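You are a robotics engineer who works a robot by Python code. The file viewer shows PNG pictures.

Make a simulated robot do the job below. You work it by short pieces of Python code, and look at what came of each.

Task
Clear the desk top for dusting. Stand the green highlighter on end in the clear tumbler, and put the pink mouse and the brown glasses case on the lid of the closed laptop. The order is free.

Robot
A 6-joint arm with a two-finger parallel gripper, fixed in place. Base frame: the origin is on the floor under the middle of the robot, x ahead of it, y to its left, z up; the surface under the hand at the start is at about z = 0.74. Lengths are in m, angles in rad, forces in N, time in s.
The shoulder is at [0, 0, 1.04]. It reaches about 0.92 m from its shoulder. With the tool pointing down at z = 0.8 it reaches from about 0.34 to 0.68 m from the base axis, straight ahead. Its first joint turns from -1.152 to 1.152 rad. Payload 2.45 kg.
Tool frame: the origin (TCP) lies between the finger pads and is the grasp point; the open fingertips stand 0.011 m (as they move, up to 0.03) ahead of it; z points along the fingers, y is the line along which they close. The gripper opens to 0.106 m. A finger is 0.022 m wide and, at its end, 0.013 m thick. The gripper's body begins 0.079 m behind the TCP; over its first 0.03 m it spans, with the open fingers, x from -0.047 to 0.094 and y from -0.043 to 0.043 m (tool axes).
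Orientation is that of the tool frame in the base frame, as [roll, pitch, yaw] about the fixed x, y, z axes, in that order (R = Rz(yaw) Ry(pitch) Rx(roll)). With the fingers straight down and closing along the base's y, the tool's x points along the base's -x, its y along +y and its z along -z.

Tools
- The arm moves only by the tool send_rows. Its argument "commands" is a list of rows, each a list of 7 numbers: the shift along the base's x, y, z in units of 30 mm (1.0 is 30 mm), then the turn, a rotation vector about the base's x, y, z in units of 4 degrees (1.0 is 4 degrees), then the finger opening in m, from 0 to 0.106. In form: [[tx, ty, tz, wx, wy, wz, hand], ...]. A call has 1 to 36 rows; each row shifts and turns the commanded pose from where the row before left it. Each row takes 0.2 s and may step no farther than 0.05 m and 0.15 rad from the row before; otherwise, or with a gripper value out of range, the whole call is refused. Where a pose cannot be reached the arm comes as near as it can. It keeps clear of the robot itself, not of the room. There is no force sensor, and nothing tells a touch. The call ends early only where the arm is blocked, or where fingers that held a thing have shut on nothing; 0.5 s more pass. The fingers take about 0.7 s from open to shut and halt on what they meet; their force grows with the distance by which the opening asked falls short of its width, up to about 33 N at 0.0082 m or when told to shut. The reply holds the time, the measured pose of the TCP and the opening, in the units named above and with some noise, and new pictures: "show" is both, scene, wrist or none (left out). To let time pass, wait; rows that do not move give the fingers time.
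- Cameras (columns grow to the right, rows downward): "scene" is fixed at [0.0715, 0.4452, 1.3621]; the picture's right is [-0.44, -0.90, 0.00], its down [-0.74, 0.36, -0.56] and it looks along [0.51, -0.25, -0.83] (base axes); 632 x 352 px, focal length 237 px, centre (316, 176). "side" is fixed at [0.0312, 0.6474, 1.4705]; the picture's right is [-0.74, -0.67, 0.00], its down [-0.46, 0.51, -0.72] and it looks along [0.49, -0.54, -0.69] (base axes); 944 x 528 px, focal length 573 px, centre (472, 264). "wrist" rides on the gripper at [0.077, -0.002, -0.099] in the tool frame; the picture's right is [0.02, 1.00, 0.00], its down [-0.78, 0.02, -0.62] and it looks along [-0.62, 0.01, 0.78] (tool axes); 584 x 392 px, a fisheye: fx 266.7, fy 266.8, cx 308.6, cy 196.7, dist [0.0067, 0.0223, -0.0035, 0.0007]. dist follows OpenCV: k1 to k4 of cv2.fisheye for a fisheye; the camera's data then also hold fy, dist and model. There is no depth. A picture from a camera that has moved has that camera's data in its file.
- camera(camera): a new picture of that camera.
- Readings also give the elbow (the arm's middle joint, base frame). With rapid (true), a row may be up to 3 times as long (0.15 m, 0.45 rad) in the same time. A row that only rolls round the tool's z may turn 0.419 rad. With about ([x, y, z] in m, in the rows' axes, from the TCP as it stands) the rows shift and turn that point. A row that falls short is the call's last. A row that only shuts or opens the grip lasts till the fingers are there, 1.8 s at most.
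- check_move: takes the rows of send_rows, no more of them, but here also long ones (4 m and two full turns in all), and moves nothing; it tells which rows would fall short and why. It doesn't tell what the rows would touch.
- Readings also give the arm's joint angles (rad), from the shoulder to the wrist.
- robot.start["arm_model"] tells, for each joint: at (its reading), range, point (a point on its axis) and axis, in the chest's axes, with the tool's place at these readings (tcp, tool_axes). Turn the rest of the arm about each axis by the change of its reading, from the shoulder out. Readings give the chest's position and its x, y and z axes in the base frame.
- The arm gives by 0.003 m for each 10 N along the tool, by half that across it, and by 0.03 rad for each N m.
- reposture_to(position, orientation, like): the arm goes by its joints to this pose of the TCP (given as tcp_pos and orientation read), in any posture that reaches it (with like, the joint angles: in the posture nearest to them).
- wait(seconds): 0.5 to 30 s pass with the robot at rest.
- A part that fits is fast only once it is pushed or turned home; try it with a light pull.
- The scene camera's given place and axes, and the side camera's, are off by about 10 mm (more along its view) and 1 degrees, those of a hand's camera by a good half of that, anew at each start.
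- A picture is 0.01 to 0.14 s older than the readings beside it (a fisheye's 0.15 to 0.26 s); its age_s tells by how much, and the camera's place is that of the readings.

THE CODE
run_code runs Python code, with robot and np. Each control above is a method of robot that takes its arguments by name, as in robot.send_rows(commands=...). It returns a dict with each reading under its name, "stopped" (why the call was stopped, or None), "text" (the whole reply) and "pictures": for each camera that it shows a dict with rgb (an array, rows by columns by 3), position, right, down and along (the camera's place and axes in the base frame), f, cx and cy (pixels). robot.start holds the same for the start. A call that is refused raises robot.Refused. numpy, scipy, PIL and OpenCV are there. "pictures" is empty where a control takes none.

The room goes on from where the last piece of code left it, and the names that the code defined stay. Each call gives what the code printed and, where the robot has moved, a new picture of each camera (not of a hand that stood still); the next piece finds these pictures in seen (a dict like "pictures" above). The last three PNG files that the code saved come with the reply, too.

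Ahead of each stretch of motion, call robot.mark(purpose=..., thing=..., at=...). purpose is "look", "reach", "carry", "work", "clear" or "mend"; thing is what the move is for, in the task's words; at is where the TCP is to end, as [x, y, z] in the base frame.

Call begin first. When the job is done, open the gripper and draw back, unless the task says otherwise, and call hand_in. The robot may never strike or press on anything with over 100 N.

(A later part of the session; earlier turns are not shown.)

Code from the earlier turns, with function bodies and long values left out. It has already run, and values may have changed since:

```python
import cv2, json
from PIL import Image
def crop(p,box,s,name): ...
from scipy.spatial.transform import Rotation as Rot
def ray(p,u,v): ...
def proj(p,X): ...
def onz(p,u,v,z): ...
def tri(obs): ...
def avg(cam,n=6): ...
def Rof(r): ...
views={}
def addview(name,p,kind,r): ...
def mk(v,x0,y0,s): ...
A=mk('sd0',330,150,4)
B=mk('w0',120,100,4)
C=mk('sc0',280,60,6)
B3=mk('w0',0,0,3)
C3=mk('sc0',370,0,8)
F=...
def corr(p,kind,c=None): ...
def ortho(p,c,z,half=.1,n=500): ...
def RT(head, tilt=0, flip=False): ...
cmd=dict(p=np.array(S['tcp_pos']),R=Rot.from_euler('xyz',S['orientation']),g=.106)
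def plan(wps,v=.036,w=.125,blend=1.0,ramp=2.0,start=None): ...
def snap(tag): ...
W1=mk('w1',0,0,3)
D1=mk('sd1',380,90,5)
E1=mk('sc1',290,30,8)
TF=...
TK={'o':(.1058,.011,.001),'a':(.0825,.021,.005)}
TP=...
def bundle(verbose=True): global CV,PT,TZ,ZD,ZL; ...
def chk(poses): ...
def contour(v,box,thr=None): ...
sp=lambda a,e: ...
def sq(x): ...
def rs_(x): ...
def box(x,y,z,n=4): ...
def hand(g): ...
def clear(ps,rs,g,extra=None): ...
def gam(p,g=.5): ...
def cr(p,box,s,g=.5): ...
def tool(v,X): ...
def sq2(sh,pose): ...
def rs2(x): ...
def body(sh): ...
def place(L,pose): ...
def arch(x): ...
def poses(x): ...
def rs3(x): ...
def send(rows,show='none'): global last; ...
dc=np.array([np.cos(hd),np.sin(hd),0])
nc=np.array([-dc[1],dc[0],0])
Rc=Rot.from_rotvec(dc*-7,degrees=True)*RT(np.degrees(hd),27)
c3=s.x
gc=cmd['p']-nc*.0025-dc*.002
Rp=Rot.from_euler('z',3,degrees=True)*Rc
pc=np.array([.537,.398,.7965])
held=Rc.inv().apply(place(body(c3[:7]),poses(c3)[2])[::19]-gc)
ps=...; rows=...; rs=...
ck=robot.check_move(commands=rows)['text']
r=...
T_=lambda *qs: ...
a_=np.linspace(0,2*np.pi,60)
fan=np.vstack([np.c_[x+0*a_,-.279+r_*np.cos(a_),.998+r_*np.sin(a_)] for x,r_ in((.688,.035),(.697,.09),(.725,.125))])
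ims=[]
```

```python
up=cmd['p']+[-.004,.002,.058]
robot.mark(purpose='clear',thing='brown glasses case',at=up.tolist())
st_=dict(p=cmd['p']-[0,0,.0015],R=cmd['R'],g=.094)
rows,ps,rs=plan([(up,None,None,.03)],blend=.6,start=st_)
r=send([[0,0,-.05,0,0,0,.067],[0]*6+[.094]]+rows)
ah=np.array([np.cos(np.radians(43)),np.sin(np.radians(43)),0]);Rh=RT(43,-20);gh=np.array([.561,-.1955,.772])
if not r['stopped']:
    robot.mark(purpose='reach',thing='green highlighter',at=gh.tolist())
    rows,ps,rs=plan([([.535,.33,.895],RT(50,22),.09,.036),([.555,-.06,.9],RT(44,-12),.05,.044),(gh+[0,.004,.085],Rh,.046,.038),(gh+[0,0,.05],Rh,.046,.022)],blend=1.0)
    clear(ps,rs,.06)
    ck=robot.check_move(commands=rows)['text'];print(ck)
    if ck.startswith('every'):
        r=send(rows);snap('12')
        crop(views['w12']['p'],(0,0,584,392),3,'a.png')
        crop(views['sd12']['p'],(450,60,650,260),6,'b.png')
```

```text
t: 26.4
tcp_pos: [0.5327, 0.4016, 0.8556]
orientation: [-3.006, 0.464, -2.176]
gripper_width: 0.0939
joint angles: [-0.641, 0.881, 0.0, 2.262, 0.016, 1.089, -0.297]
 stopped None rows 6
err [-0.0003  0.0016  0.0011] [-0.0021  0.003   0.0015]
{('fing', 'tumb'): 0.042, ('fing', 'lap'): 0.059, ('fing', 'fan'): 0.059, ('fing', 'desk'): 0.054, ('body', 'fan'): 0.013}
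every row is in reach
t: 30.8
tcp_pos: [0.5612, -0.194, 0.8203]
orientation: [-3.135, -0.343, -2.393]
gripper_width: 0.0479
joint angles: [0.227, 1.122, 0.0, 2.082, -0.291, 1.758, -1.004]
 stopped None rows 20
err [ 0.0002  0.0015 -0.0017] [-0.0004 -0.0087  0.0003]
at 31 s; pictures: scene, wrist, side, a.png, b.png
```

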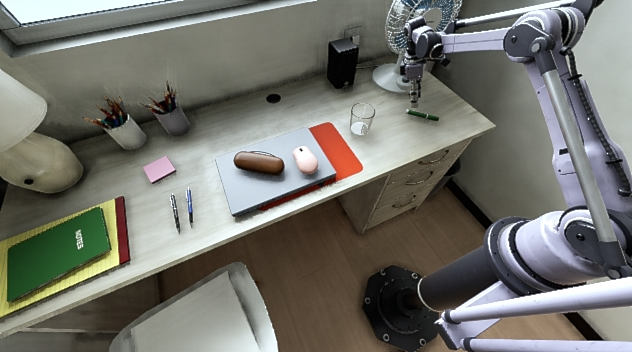

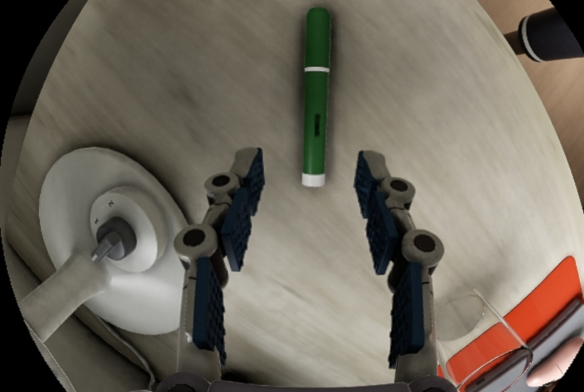

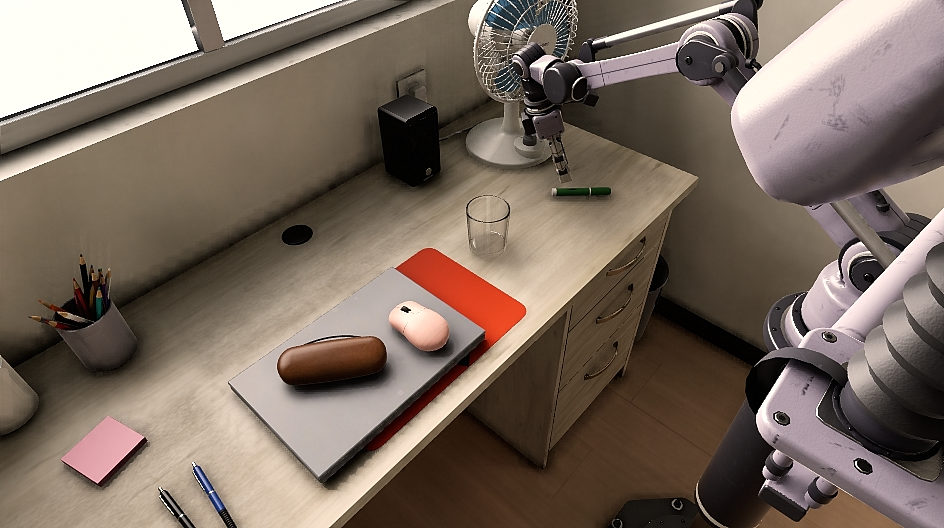

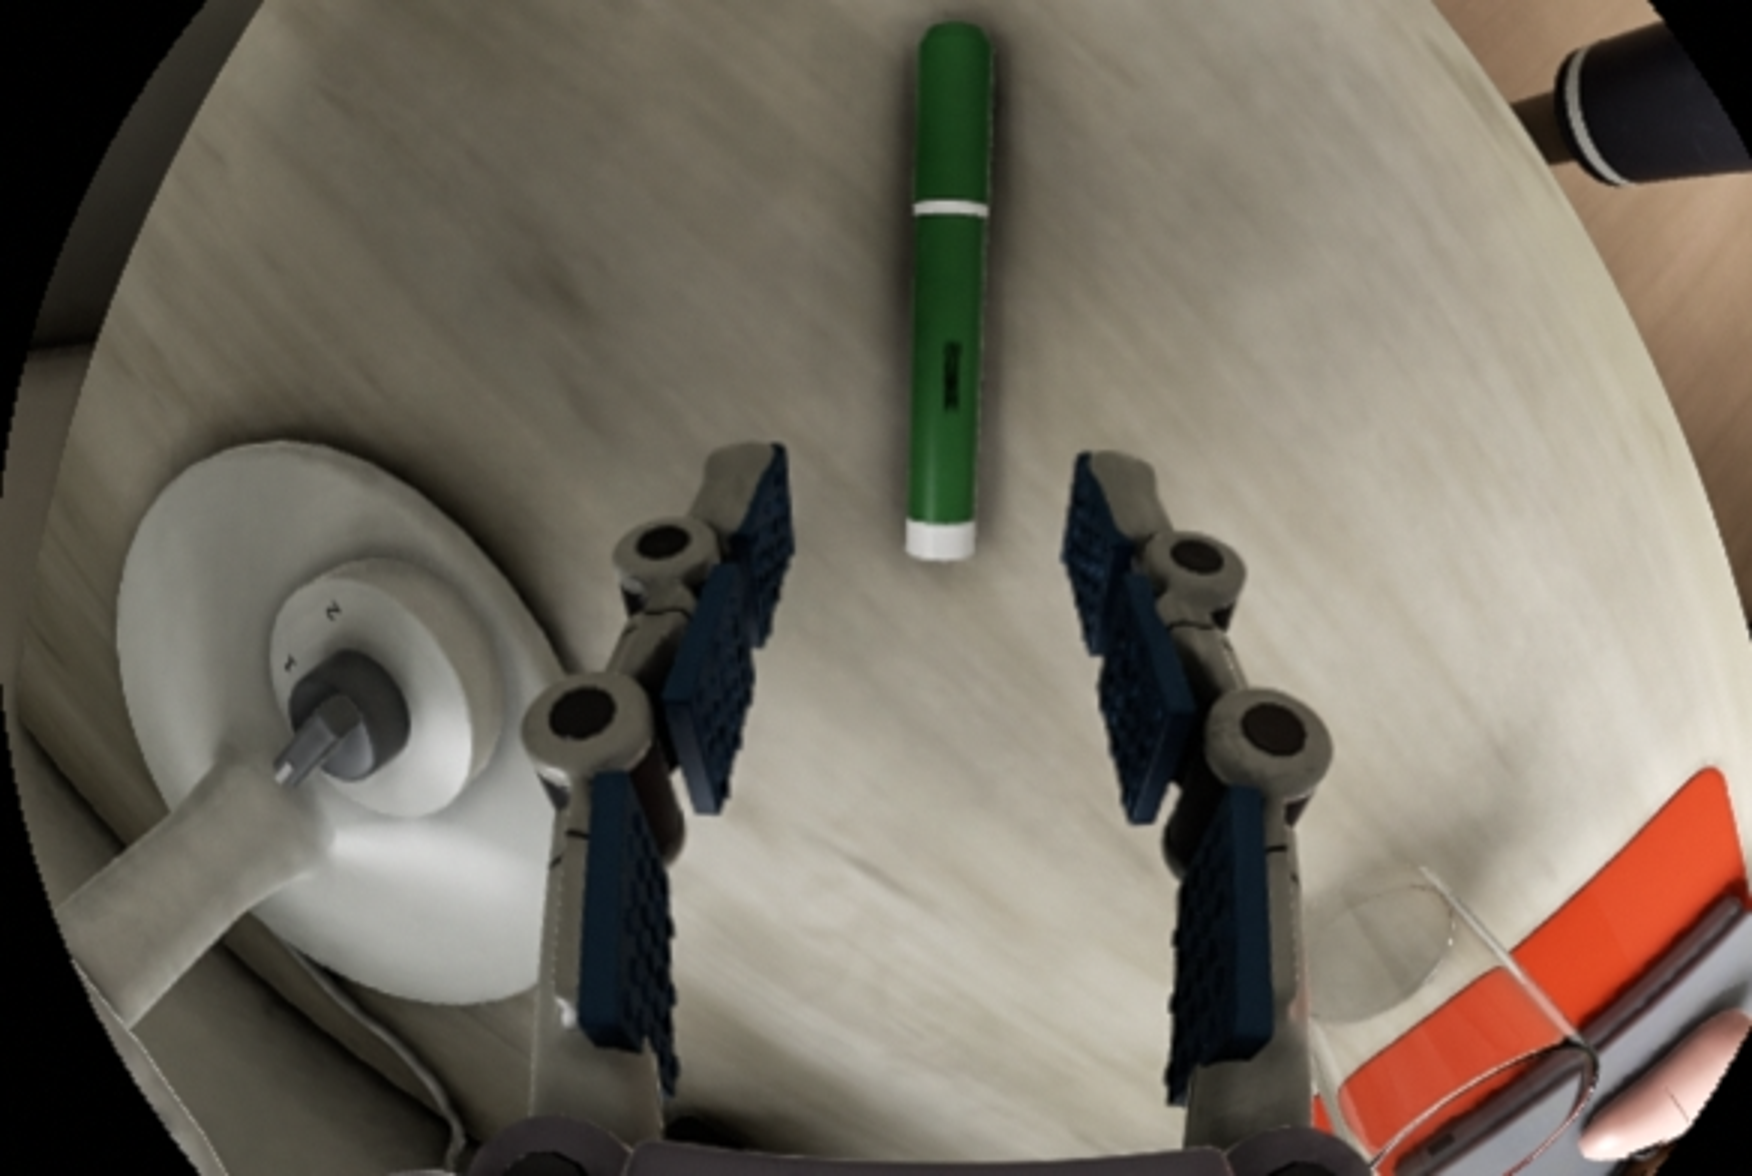

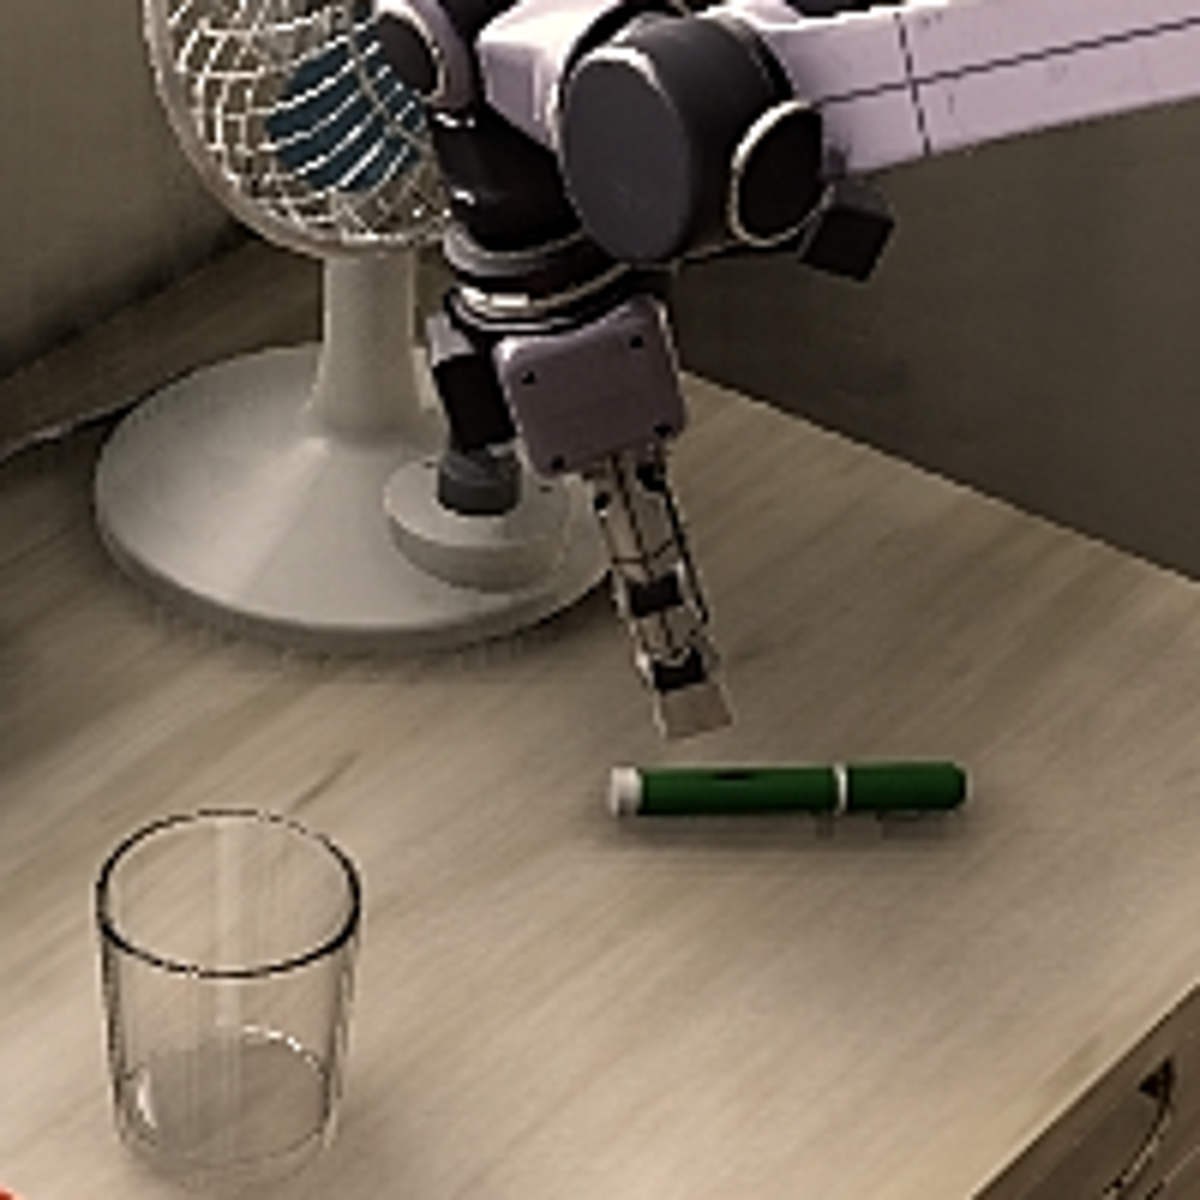

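```python
W12=mk('w12',0,0,3);D12=mk('sd12',450,60,6)
for k,q in zip(('s1','s2','s3','s4'),(D12(529,378),D12(637,342),D12(558,464),D12(664,428))):TF[k][0].append(q)
F['hl_ring']=[D12(836,788),W1(128,607),E1(1095,689),W12(951,213)]
F['hl_white']=[D12(624,791),W1(251,684),E1(933,650),W12(940,535)]
F['hl_green'].append(W12(955,42))
F['hl_txt']=[D12(735,776),W12(952,376),W1(183,657)]
TK['b']=(.0479,.028,.003);TP+=[(W12(784,444),1,-1,'b'),(W12(795,548),-1,-1,'b'),(W12(1077,453),1,1,'b'),(W12(1061,556),-1,1,'b')]
bundle(False);print(ZD,ZL,TZ,{k:PT[k] for k in PT if k[:2]=='hl'},PT['rim'])
zc=PT['hl_ring'][2]
f_=lambda x,y:onz(CV['w12'],*W12(x,y)[1:],zc)
hw,hg=f_(939.5,552),f_(956,24);print(hw,hg,np.linalg.norm(hw-hg),np.degrees(np.arctan2(*(hw-hg)[1::-1])),'dia',np.linalg.norm(f_(909,450)-f_(979,452)),np.linalg.norm(f_(916,120)-f_(992,122)))
print(CV['w12']['position']-corr(views['w12']['p'],'wrist')['position'])
```

```text
0.7381345663475579 0.7617084456658677 {'o': np.float64(0.010163168641653947), 'a': np.float64(0.021623763558301), 'b': np.float64(0.03075630440954253)} {'hl_white': array([ 0.5643, -0.1873,  0.7473]), 'hl_green': array([ 0.4789, -0.2671,  0.748 ]), 'hl_ring': array([ 0.5092, -0.2385,  0.748 ]), 'hl_txt': array([ 0.5359, -0.2122,  0.7544])} [0.5631 0.027  0.8284]
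[ 0.5674 -0.1845  0.748 ] [ 0.4755 -0.2701  0.748 ] 0.1256575933941456 42.97420180728831 dia 0.016249949129525133 0.01708468256565316
[-0.      0.0002  0.    ]
at 31 s; pictures: none, as the robot has not moved
```

```python
gh=np.array([.5587,-.1933,.7733])
robot.mark(purpose='reach',thing='green highlighter',at=gh.tolist())
rows,ps,rs=plan([(gh,Rh,.04,.016)],blend=.8)
rows+=[[0]*6+[.012],[0]*6+[.012]]
r=send(rows);snap('13')
Image.fromarray(cr(views['w13']['p'],(180,0,440,260),4,.7)).save('a.png')
crop(views['sd13']['p'],(520,120,640,220),10,'b.png')
```

```text
t: 32.9
tcp_pos: [0.558, -0.1928, 0.7725]
orientation: [-3.135, -0.344, -2.395]
gripper_width: 0.0159
joint angles: [0.223, 1.21, 0.0, 2.178, -0.291, 1.758, -1.0]
 stopped None rows 8
err [-0.0007  0.0005 -0.0008] [-0.0011 -0.0079 -0.0017]
at 33 s; pictures: scene, wrist, side, a.png, b.png
```

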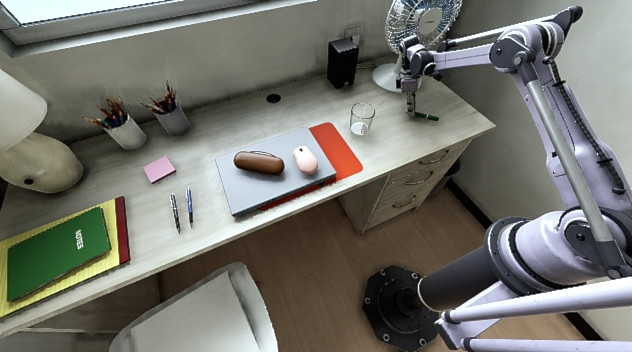

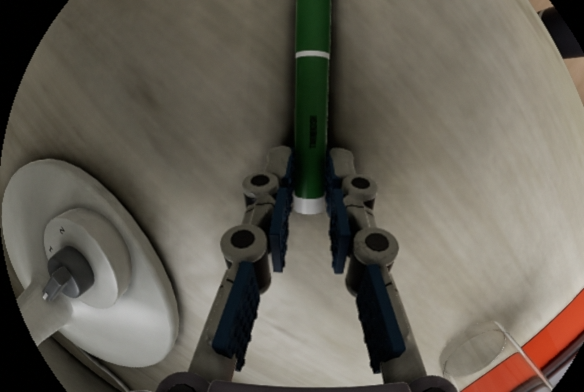

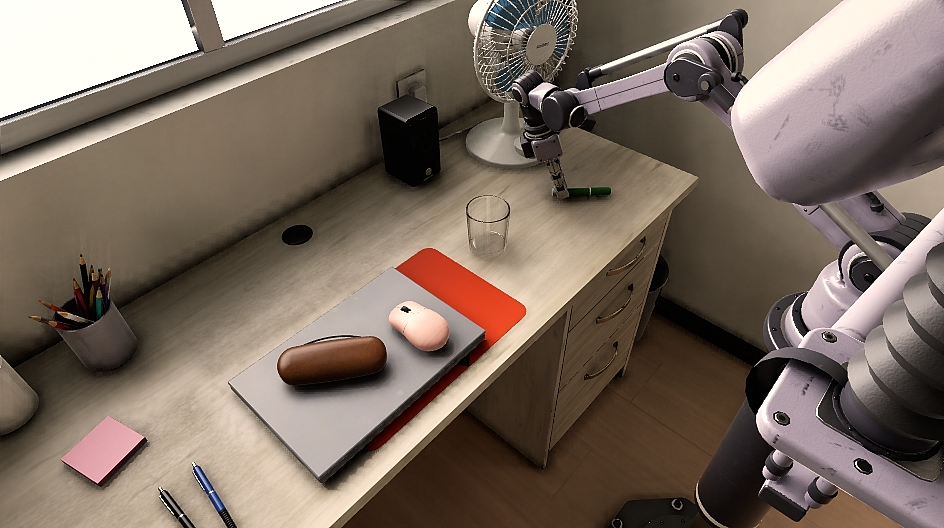

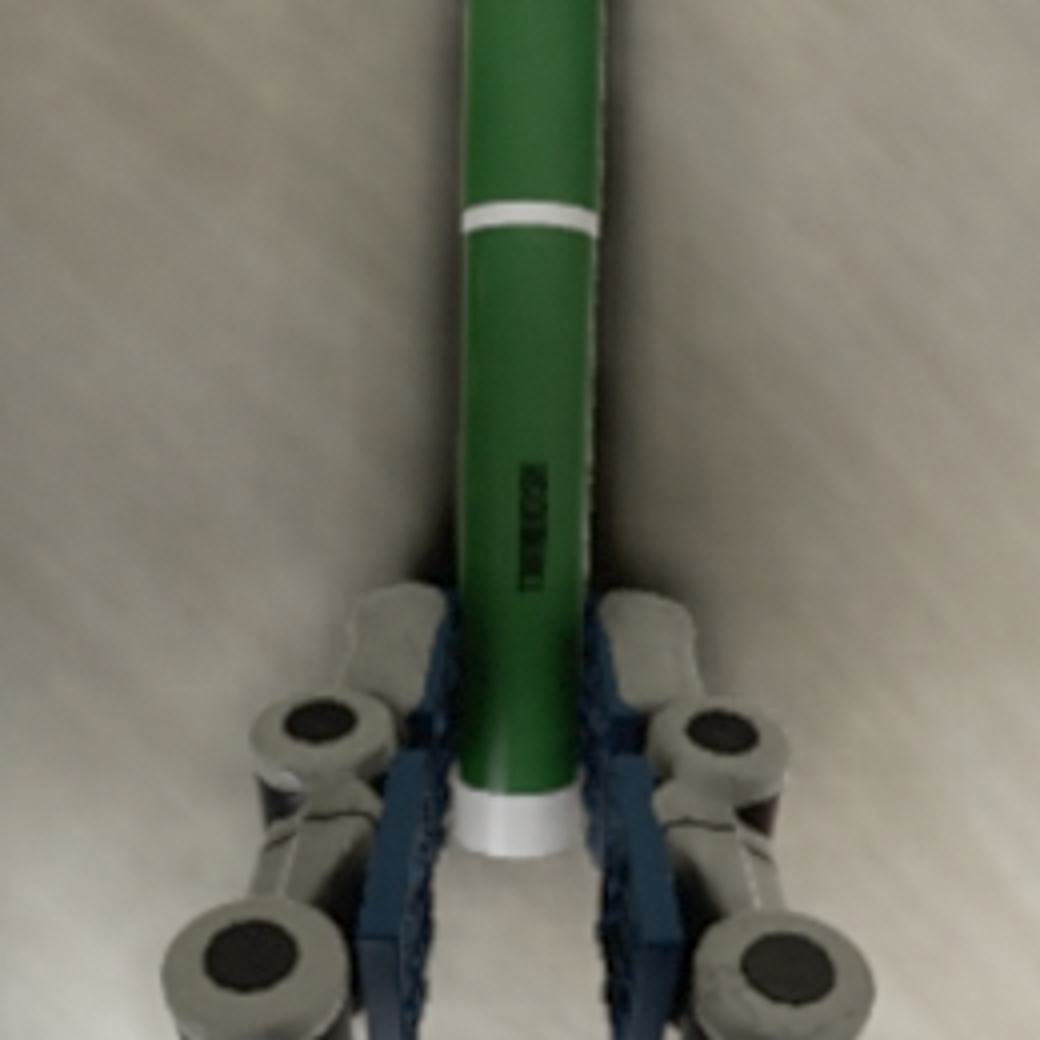

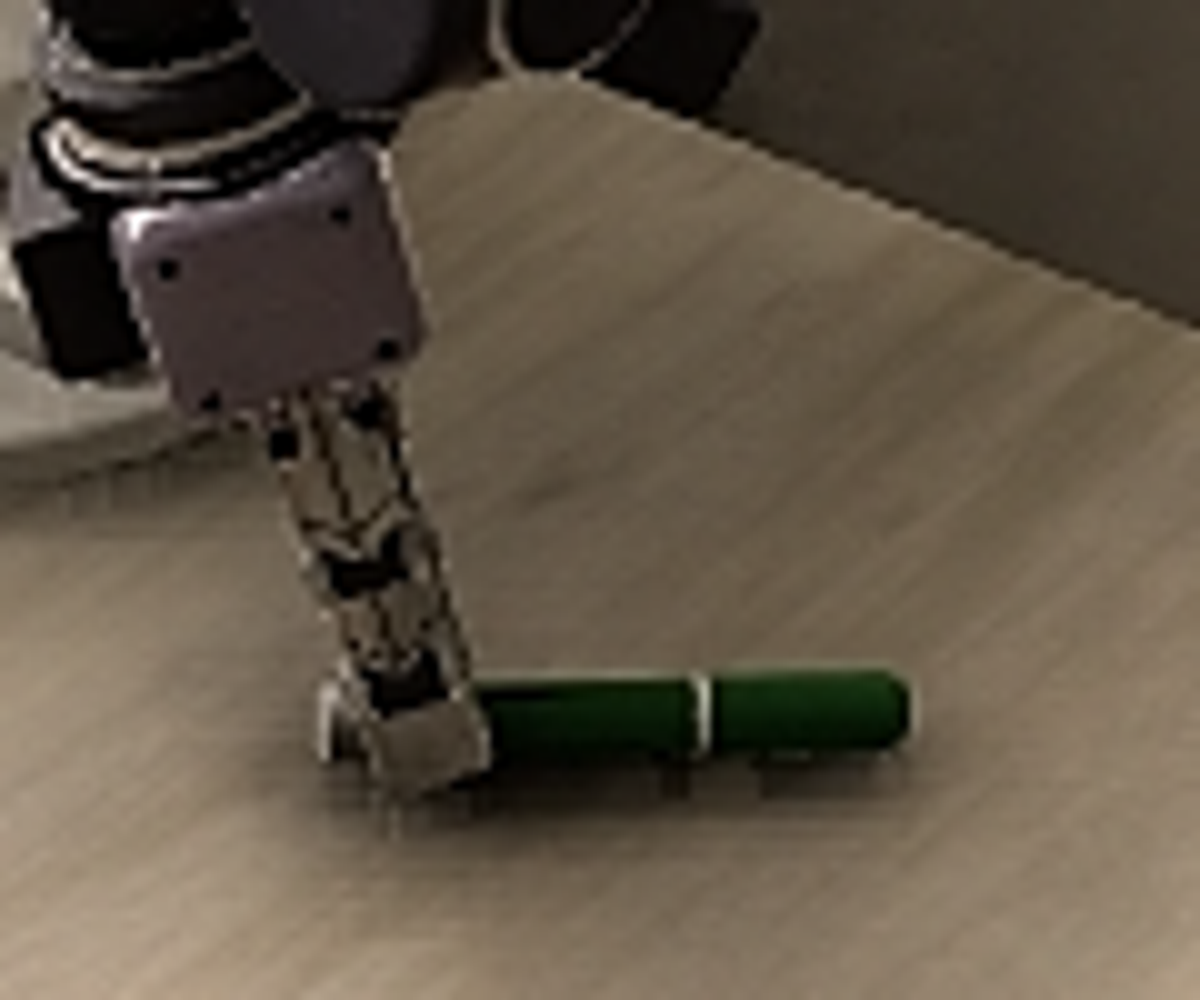

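```python
tw,tg=tool('w13',hw),tool('w13',hg);print(tw,tg)
tw[1]=tg[1]=0
hl=np.linspace(tw,tg,12);hdir=(tg-tw)/np.linalg.norm(tg-tw)
tilt=np.degrees(np.arctan2(hdir[0],hdir[2]));Rv=RT(65,tilt);print(tilt,Rv.apply(hdir))
tc=np.array([.563,.027,0])
over=tc+[0,0,.848]-Rv.apply(tg);fin=tc+[0,0,.7485]-Rv.apply(tg);print(over,fin)
rows,ps,rs=plan([(gh+[-.003,.003,.04],RT(44,-16),None,.02),(over+[-.003,-.075,.003],RT(61,tilt-14),None,.034),(over,Rv,None,.026)],w=.13,blend=1.0)
clear(ps[3:],rs[3:],.016,{'hl':hl});clear([fin],[Rv],.04,{'hl':hl})
print(np.array([p+R.apply(tg) for p,R in zip(ps,rs)]))
print(len(rows),robot.check_move(commands=rows)['text'])
```

```text
[-0.0201 -0.0002  0.0188] [ 0.0982 -0.0003  0.0612]
70.28942082971338 [ 0. -0. -1.]
[0.5527 0.0048 0.9611] [0.5527 0.0048 0.8616]
{('fing', 'desk'): 0.034, ('body', 'fan'): 0.024, ('hl', 'tumb'): 0.02, ('hl', 'desk'): 0.033}
{('fing', 'tumb'): 0.014, ('hl', 'tumb'): 0.0, ('hl', 'desk'): 0.01}
[[ 0.4759 -0.2705  0.7494]
 [ 0.4759 -0.2703  0.7513]
 [ 0.4758 -0.2696  0.759 ]
 [ 0.4761 -0.2671  0.7714]
 [ 0.4781 -0.2598  0.7802]
 [ 0.4823 -0.2468  0.7838]
 [ 0.488  -0.2309  0.7863]
 [ 0.4945 -0.2135  0.7898]
 [ 0.5016 -0.1949  0.7944]
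 [ 0.5094 -0.175   0.8004]
 [ 0.5175 -0.1541  0.8079]
 [ 0.526  -0.1323  0.817 ]
 [ 0.5345 -0.1098  0.8277]
 [ 0.5428 -0.0855  0.8388]
 [ 0.5499 -0.057   0.8457]
 [ 0.5555 -0.0243  0.8472]
 [ 0.56    0.0059  0.8475]
 [ 0.5624  0.0229  0.8479]
 [ 0.563   0.027   0.848 ]]
18 every row is in reach
at 33 s; pictures: scene, wrist, side
```

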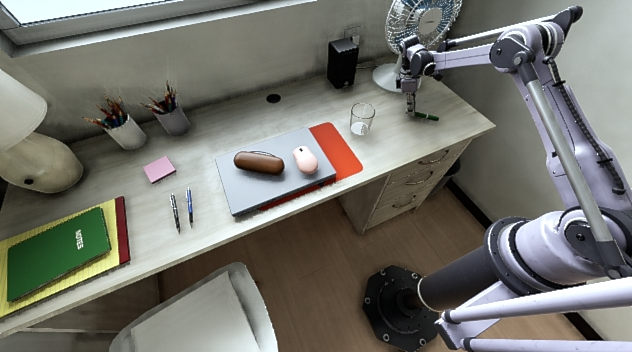

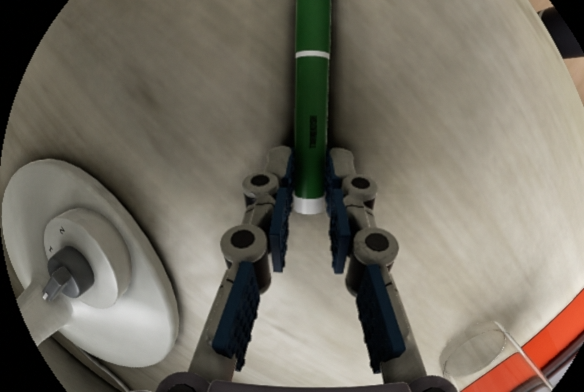

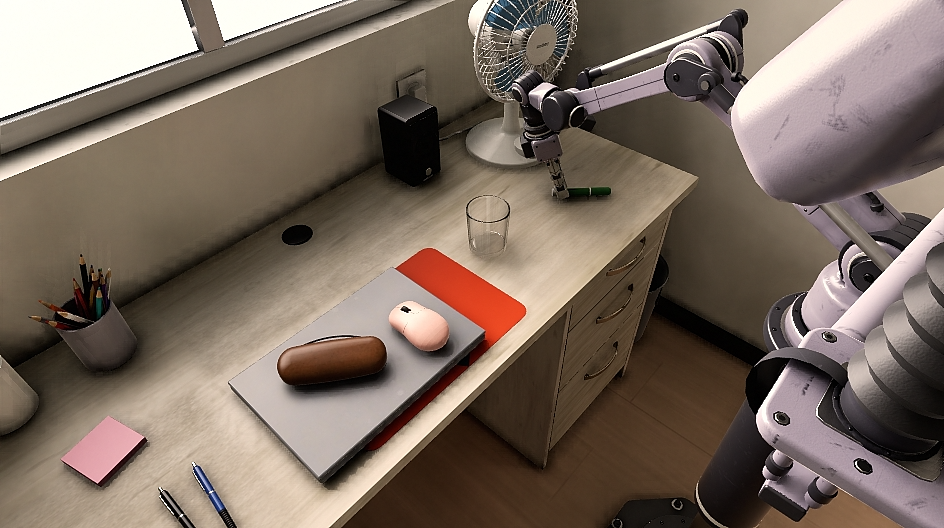

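```python
robot.mark(purpose='carry',thing='green highlighter',at=fin.tolist())
rows,ps,rs=plan([(gh+[-.003,.003,.04],RT(44,-16),None,.02),(over+[-.003,-.075,.01],RT(61,tilt-14),None,.034),(over,Rv,None,.026)],w=.13,blend=1.0)
r=send(rows);snap('14')
Image.fromarray(cr(views['w14']['p'],(180,0,440,260),4,.7)).save('a.png')
crop(views['sd14']['p'],(430,90,610,270),6,'b.png')
crop(views['sc14']['p'],(330,40,440,150),9,'c.png')
```

```text
t: 36.9
tcp_pos: [0.552, 0.0062, 0.9616]
orientation: [3.127, 1.228, -2.026]
gripper_width: 0.0159
joint angles: [0.384, 0.777, 0.0, 2.47, 1.229, 1.518, -1.548]
 stopped None rows 18
err [-0.0007  0.0014  0.0005] [ 0.0032  0.0039 -0.0051]
at 37 s; pictures: scene, wrist, side, a.png, b.png, c.png
```

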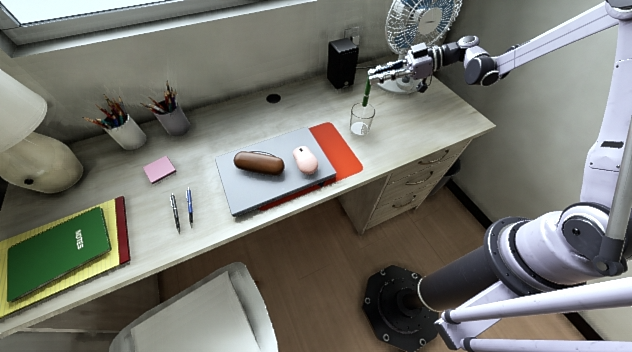

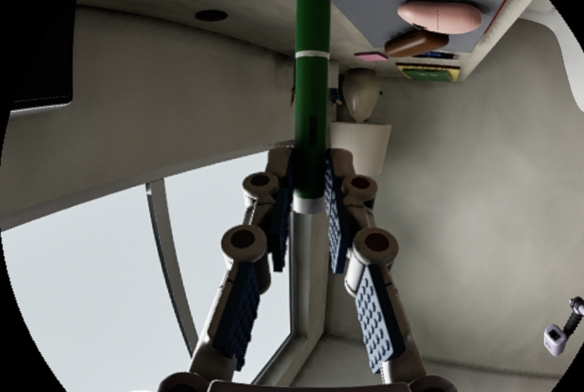

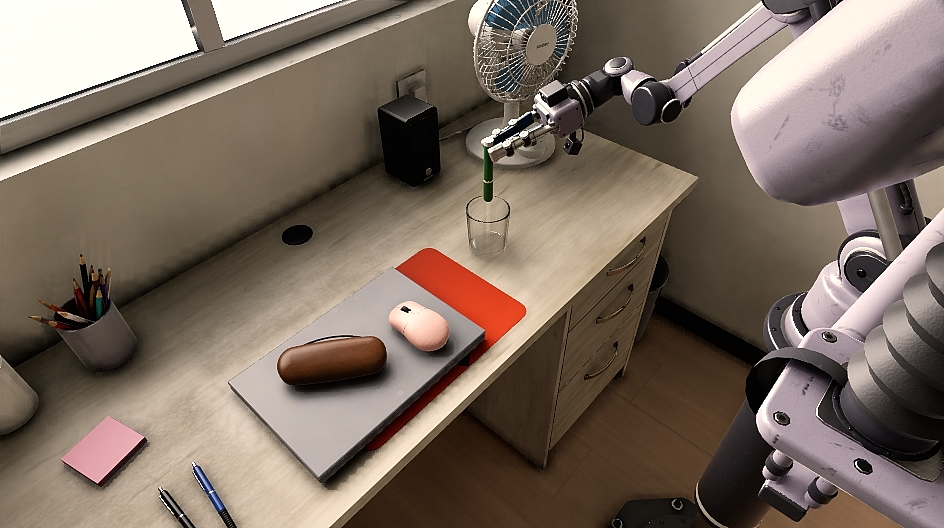

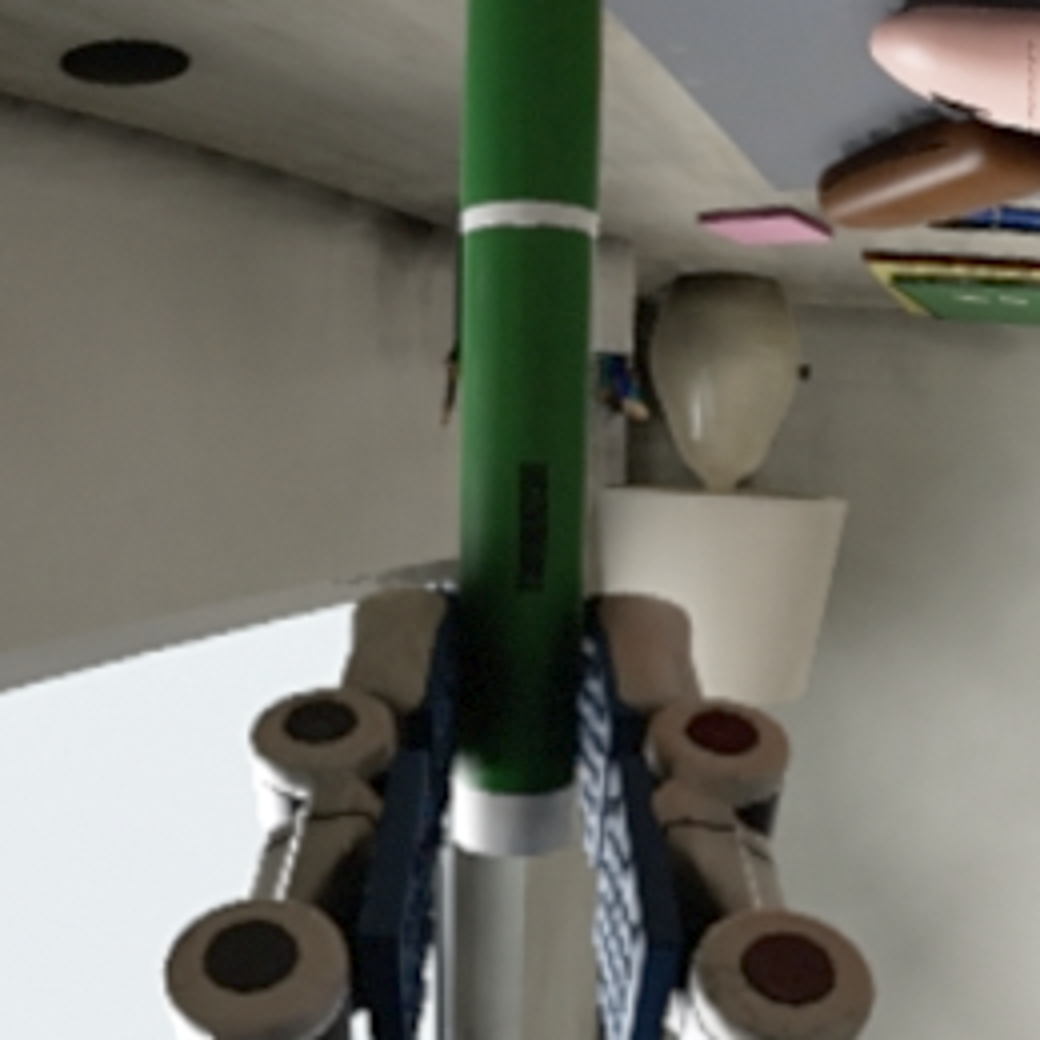

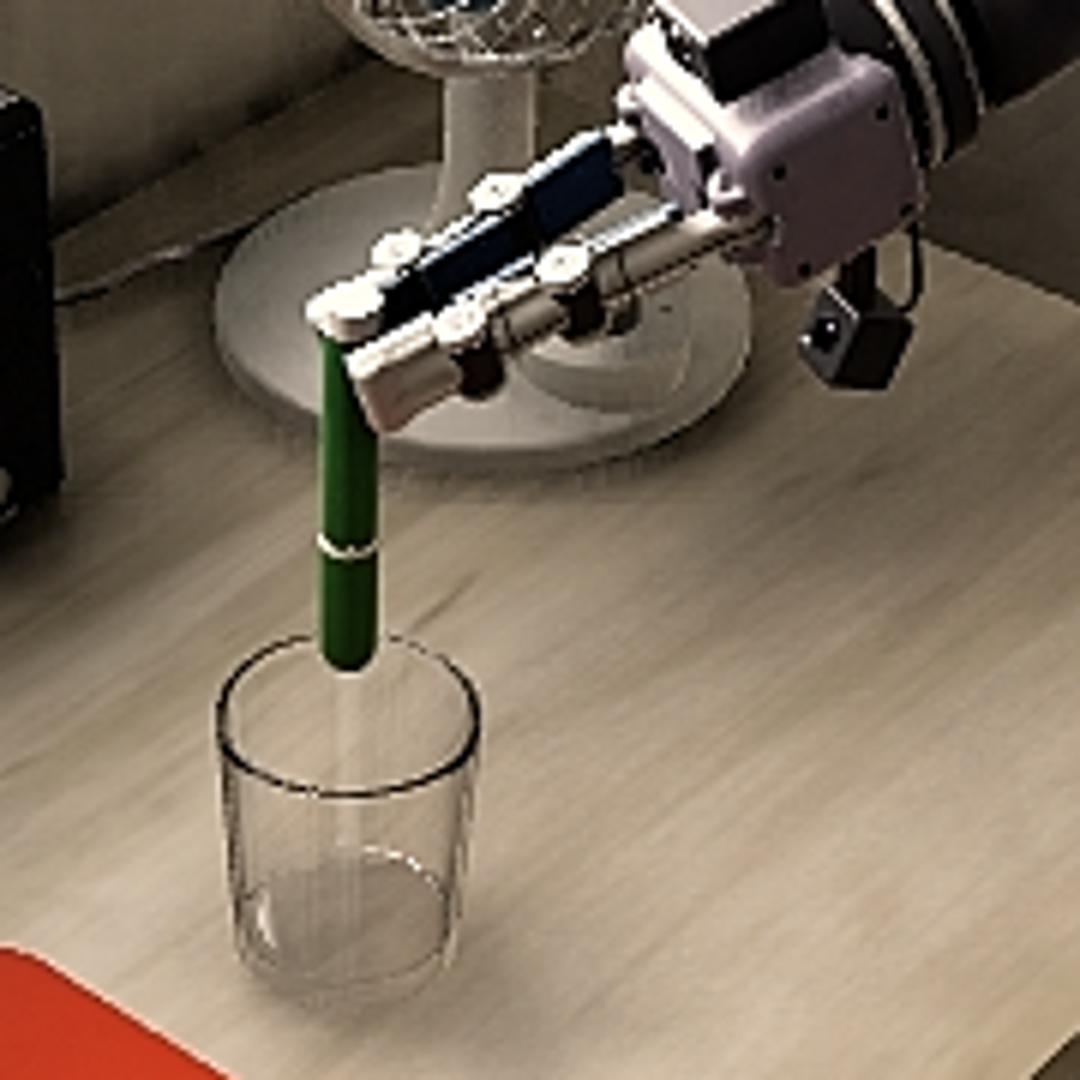

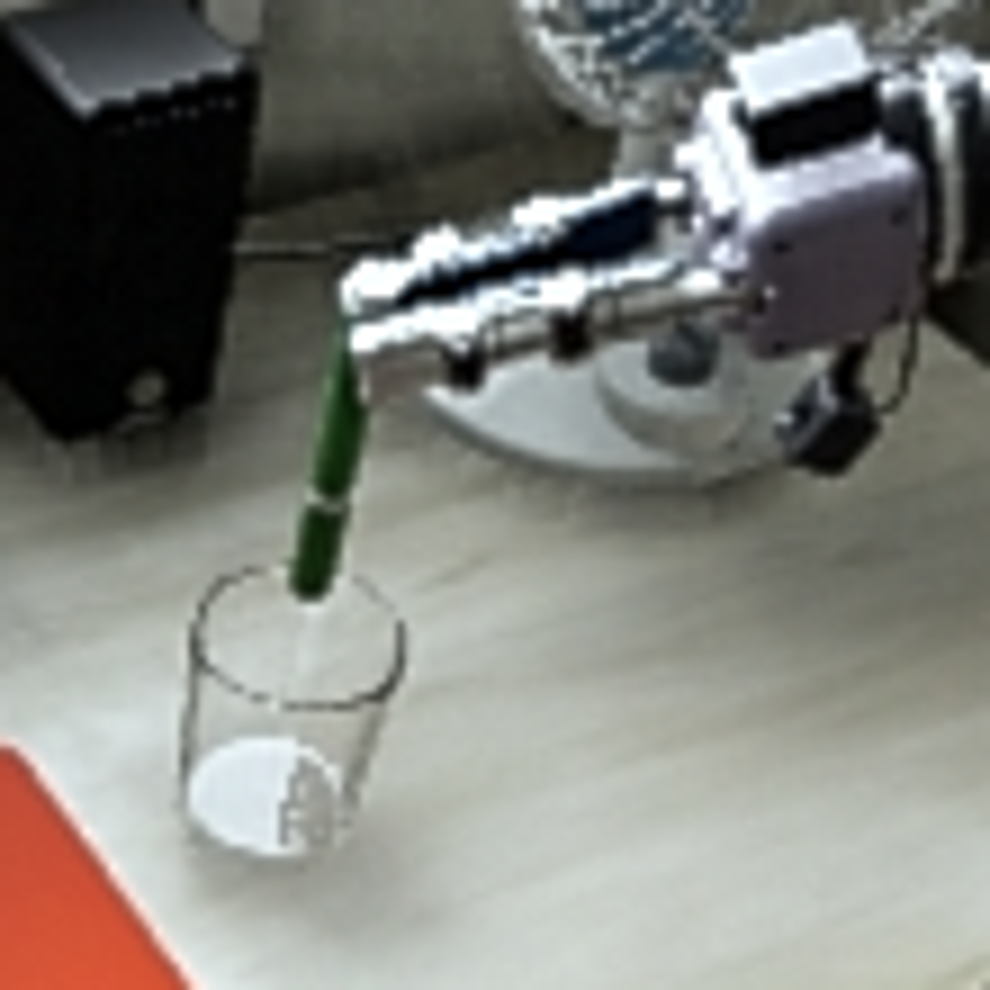

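```python
print('floor',T_(B(866,435),C(478,410)))
fin2=fin+[0,-.0005,0]
robot.mark(purpose='carry',thing='green highlighter',at=fin2.tolist())
rows,ps,rs=plan([(fin2+[0,0,.012],None,None,.024),(fin2,None,None,.008)],blend=.8)
ck=robot.check_move(commands=rows)['text'];print(ck)
if ck.startswith('every'):
    r=send(rows);snap('15')
    Image.fromarray(cr(views['w15']['p'],(180,0,440,260),4,.7)).save('a.png')
    crop(views['sd15']['p'],(440,140,590,270),8,'b.png')
    crop(views['sc15']['p'],(330,70,410,150),12,'c.png')
    print(views['w15']['T']+views['w15']['R']@tg, views['w15']['R']@hdir)
```

```text
floor (array([0.5621, 0.0273, 0.7475]), [0.0002, 0.0002])
every row is in reach
t: 38.7
tcp_pos: [0.5517, 0.0059, 0.8625]
orientation: [3.127, 1.228, -2.026]
gripper_width: 0.0159
joint angles: [0.384, 1.047, 0.0, 2.681, 1.227, 1.517, -1.546]
 stopped None rows 8
err [-0.001   0.0016  0.0009] [ 0.0032  0.0039 -0.0051]
[0.5617 0.0284 0.7495] [-0.0039  0.0032 -1.    ]
at 39 s; pictures: scene, wrist, side, a.png, b.png, c.png
```

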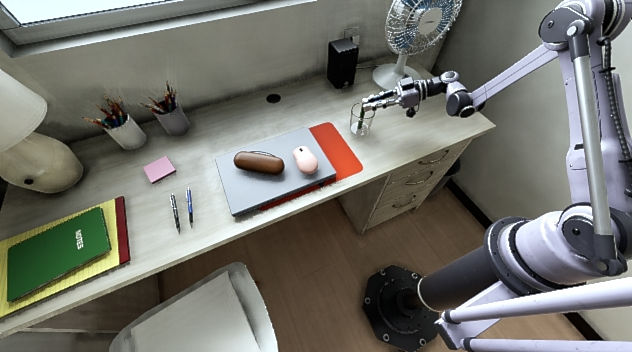

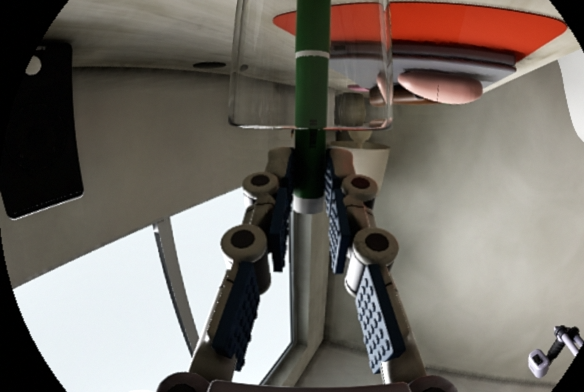

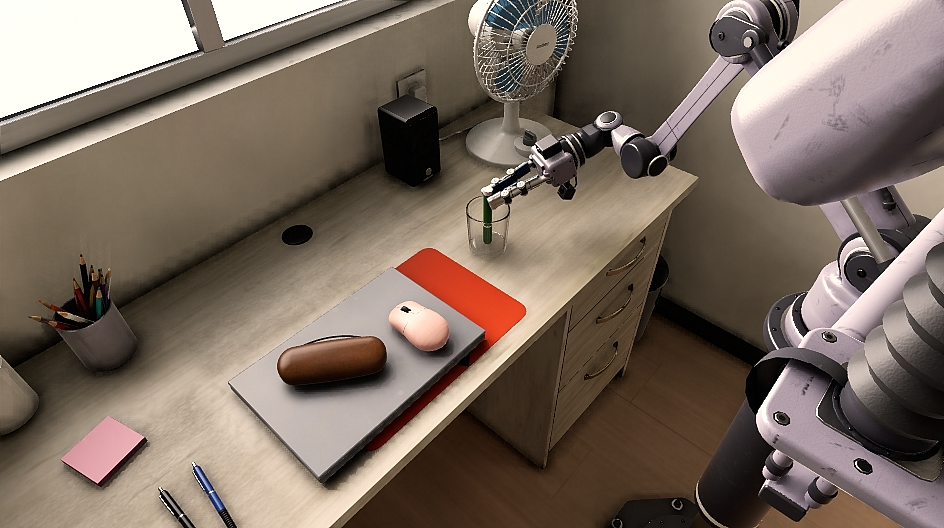

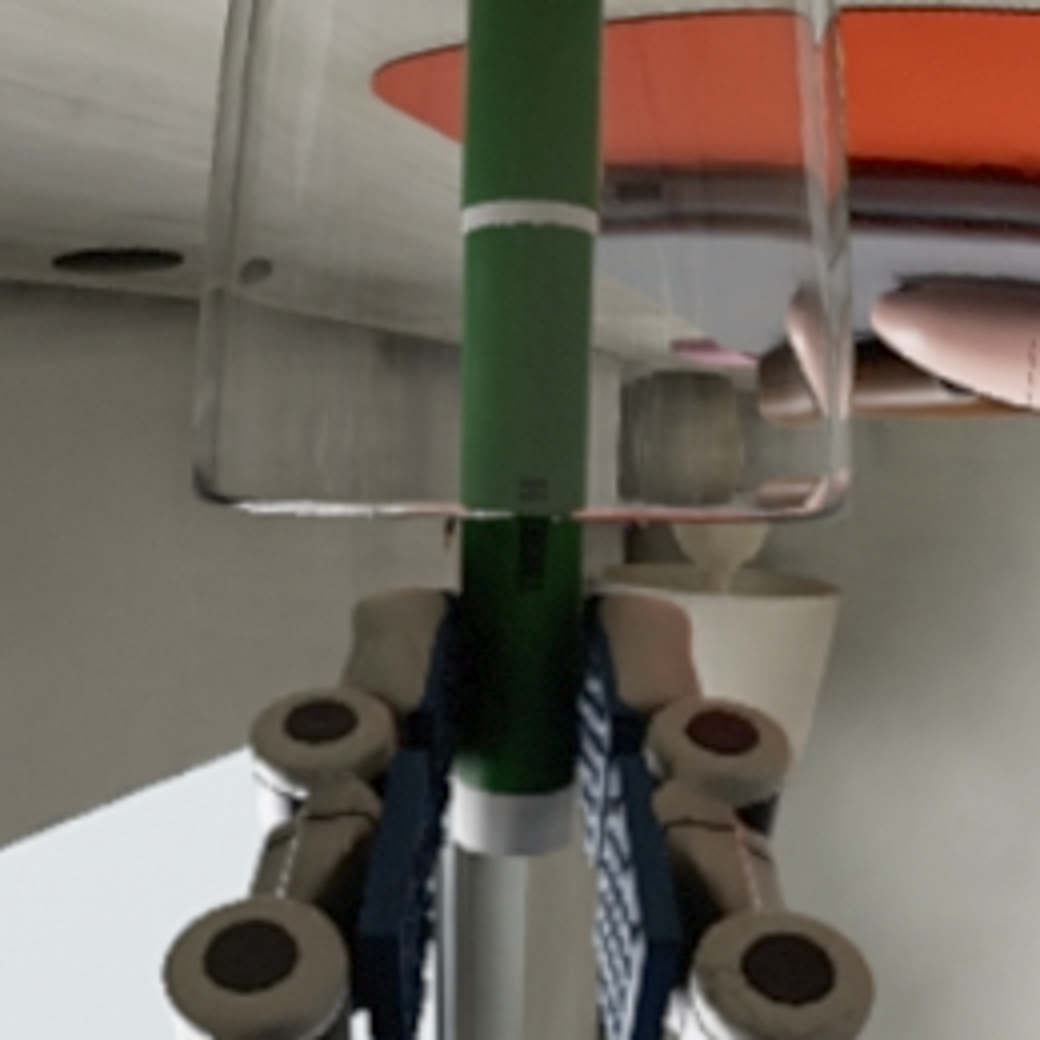

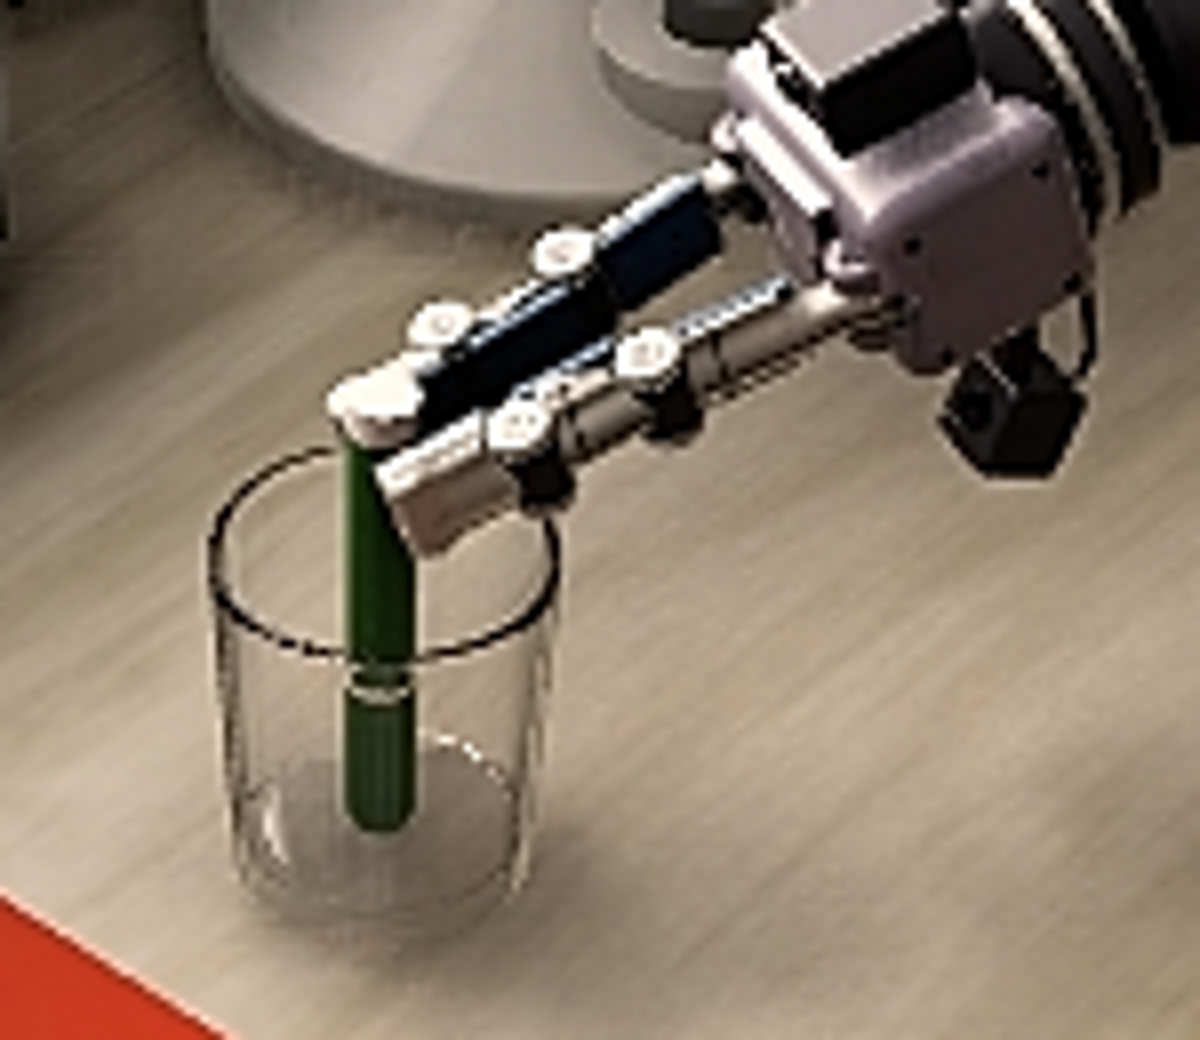

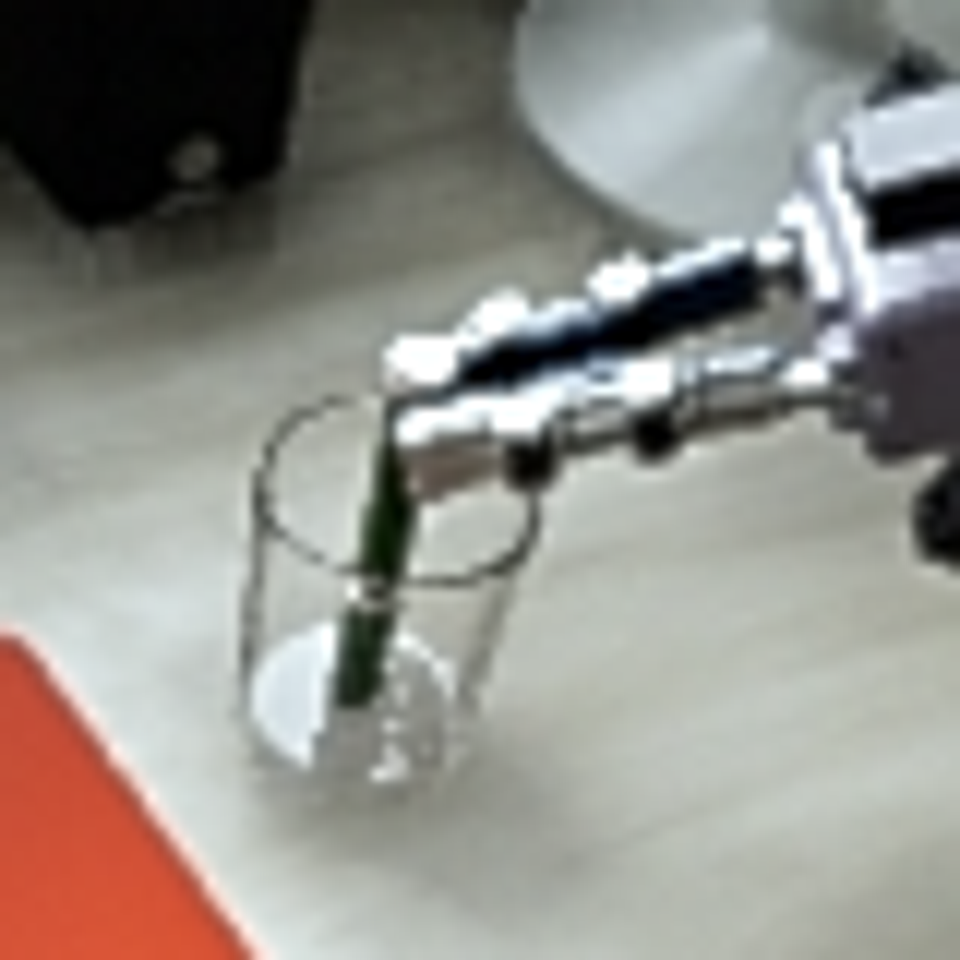

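```python
back=cmd['p']-Rv.apply([0,0,.07])+[0,0,.07]
robot.mark(purpose='clear',thing='green highlighter',at=back.tolist())
r=send([[0,0,-.002/.03,0,0,0,.012],[0]*6+[.012],[0]*6+[.024],[0]*6+[.06]]);snap('16')
Image.fromarray(cr(views['w16']['p'],(180,0,440,260),4,.7)).save('a.png')
crop(views['sd16']['p'],(440,140,590,270),8,'b.png')
```

```text
t: 40.0
tcp_pos: [0.5516, 0.0049, 0.8602]
orientation: [3.132, 1.224, -2.024]
gripper_width: 0.0597
joint angles: [0.386, 1.051, 0.0, 2.686, 1.225, 1.518, -1.548]
 stopped None rows 4
err [-0.0011  0.0006  0.0006] [-0.0011  0.0041 -0.0078]
at 40 s; pictures: scene, wrist, side, a.png, b.png
```

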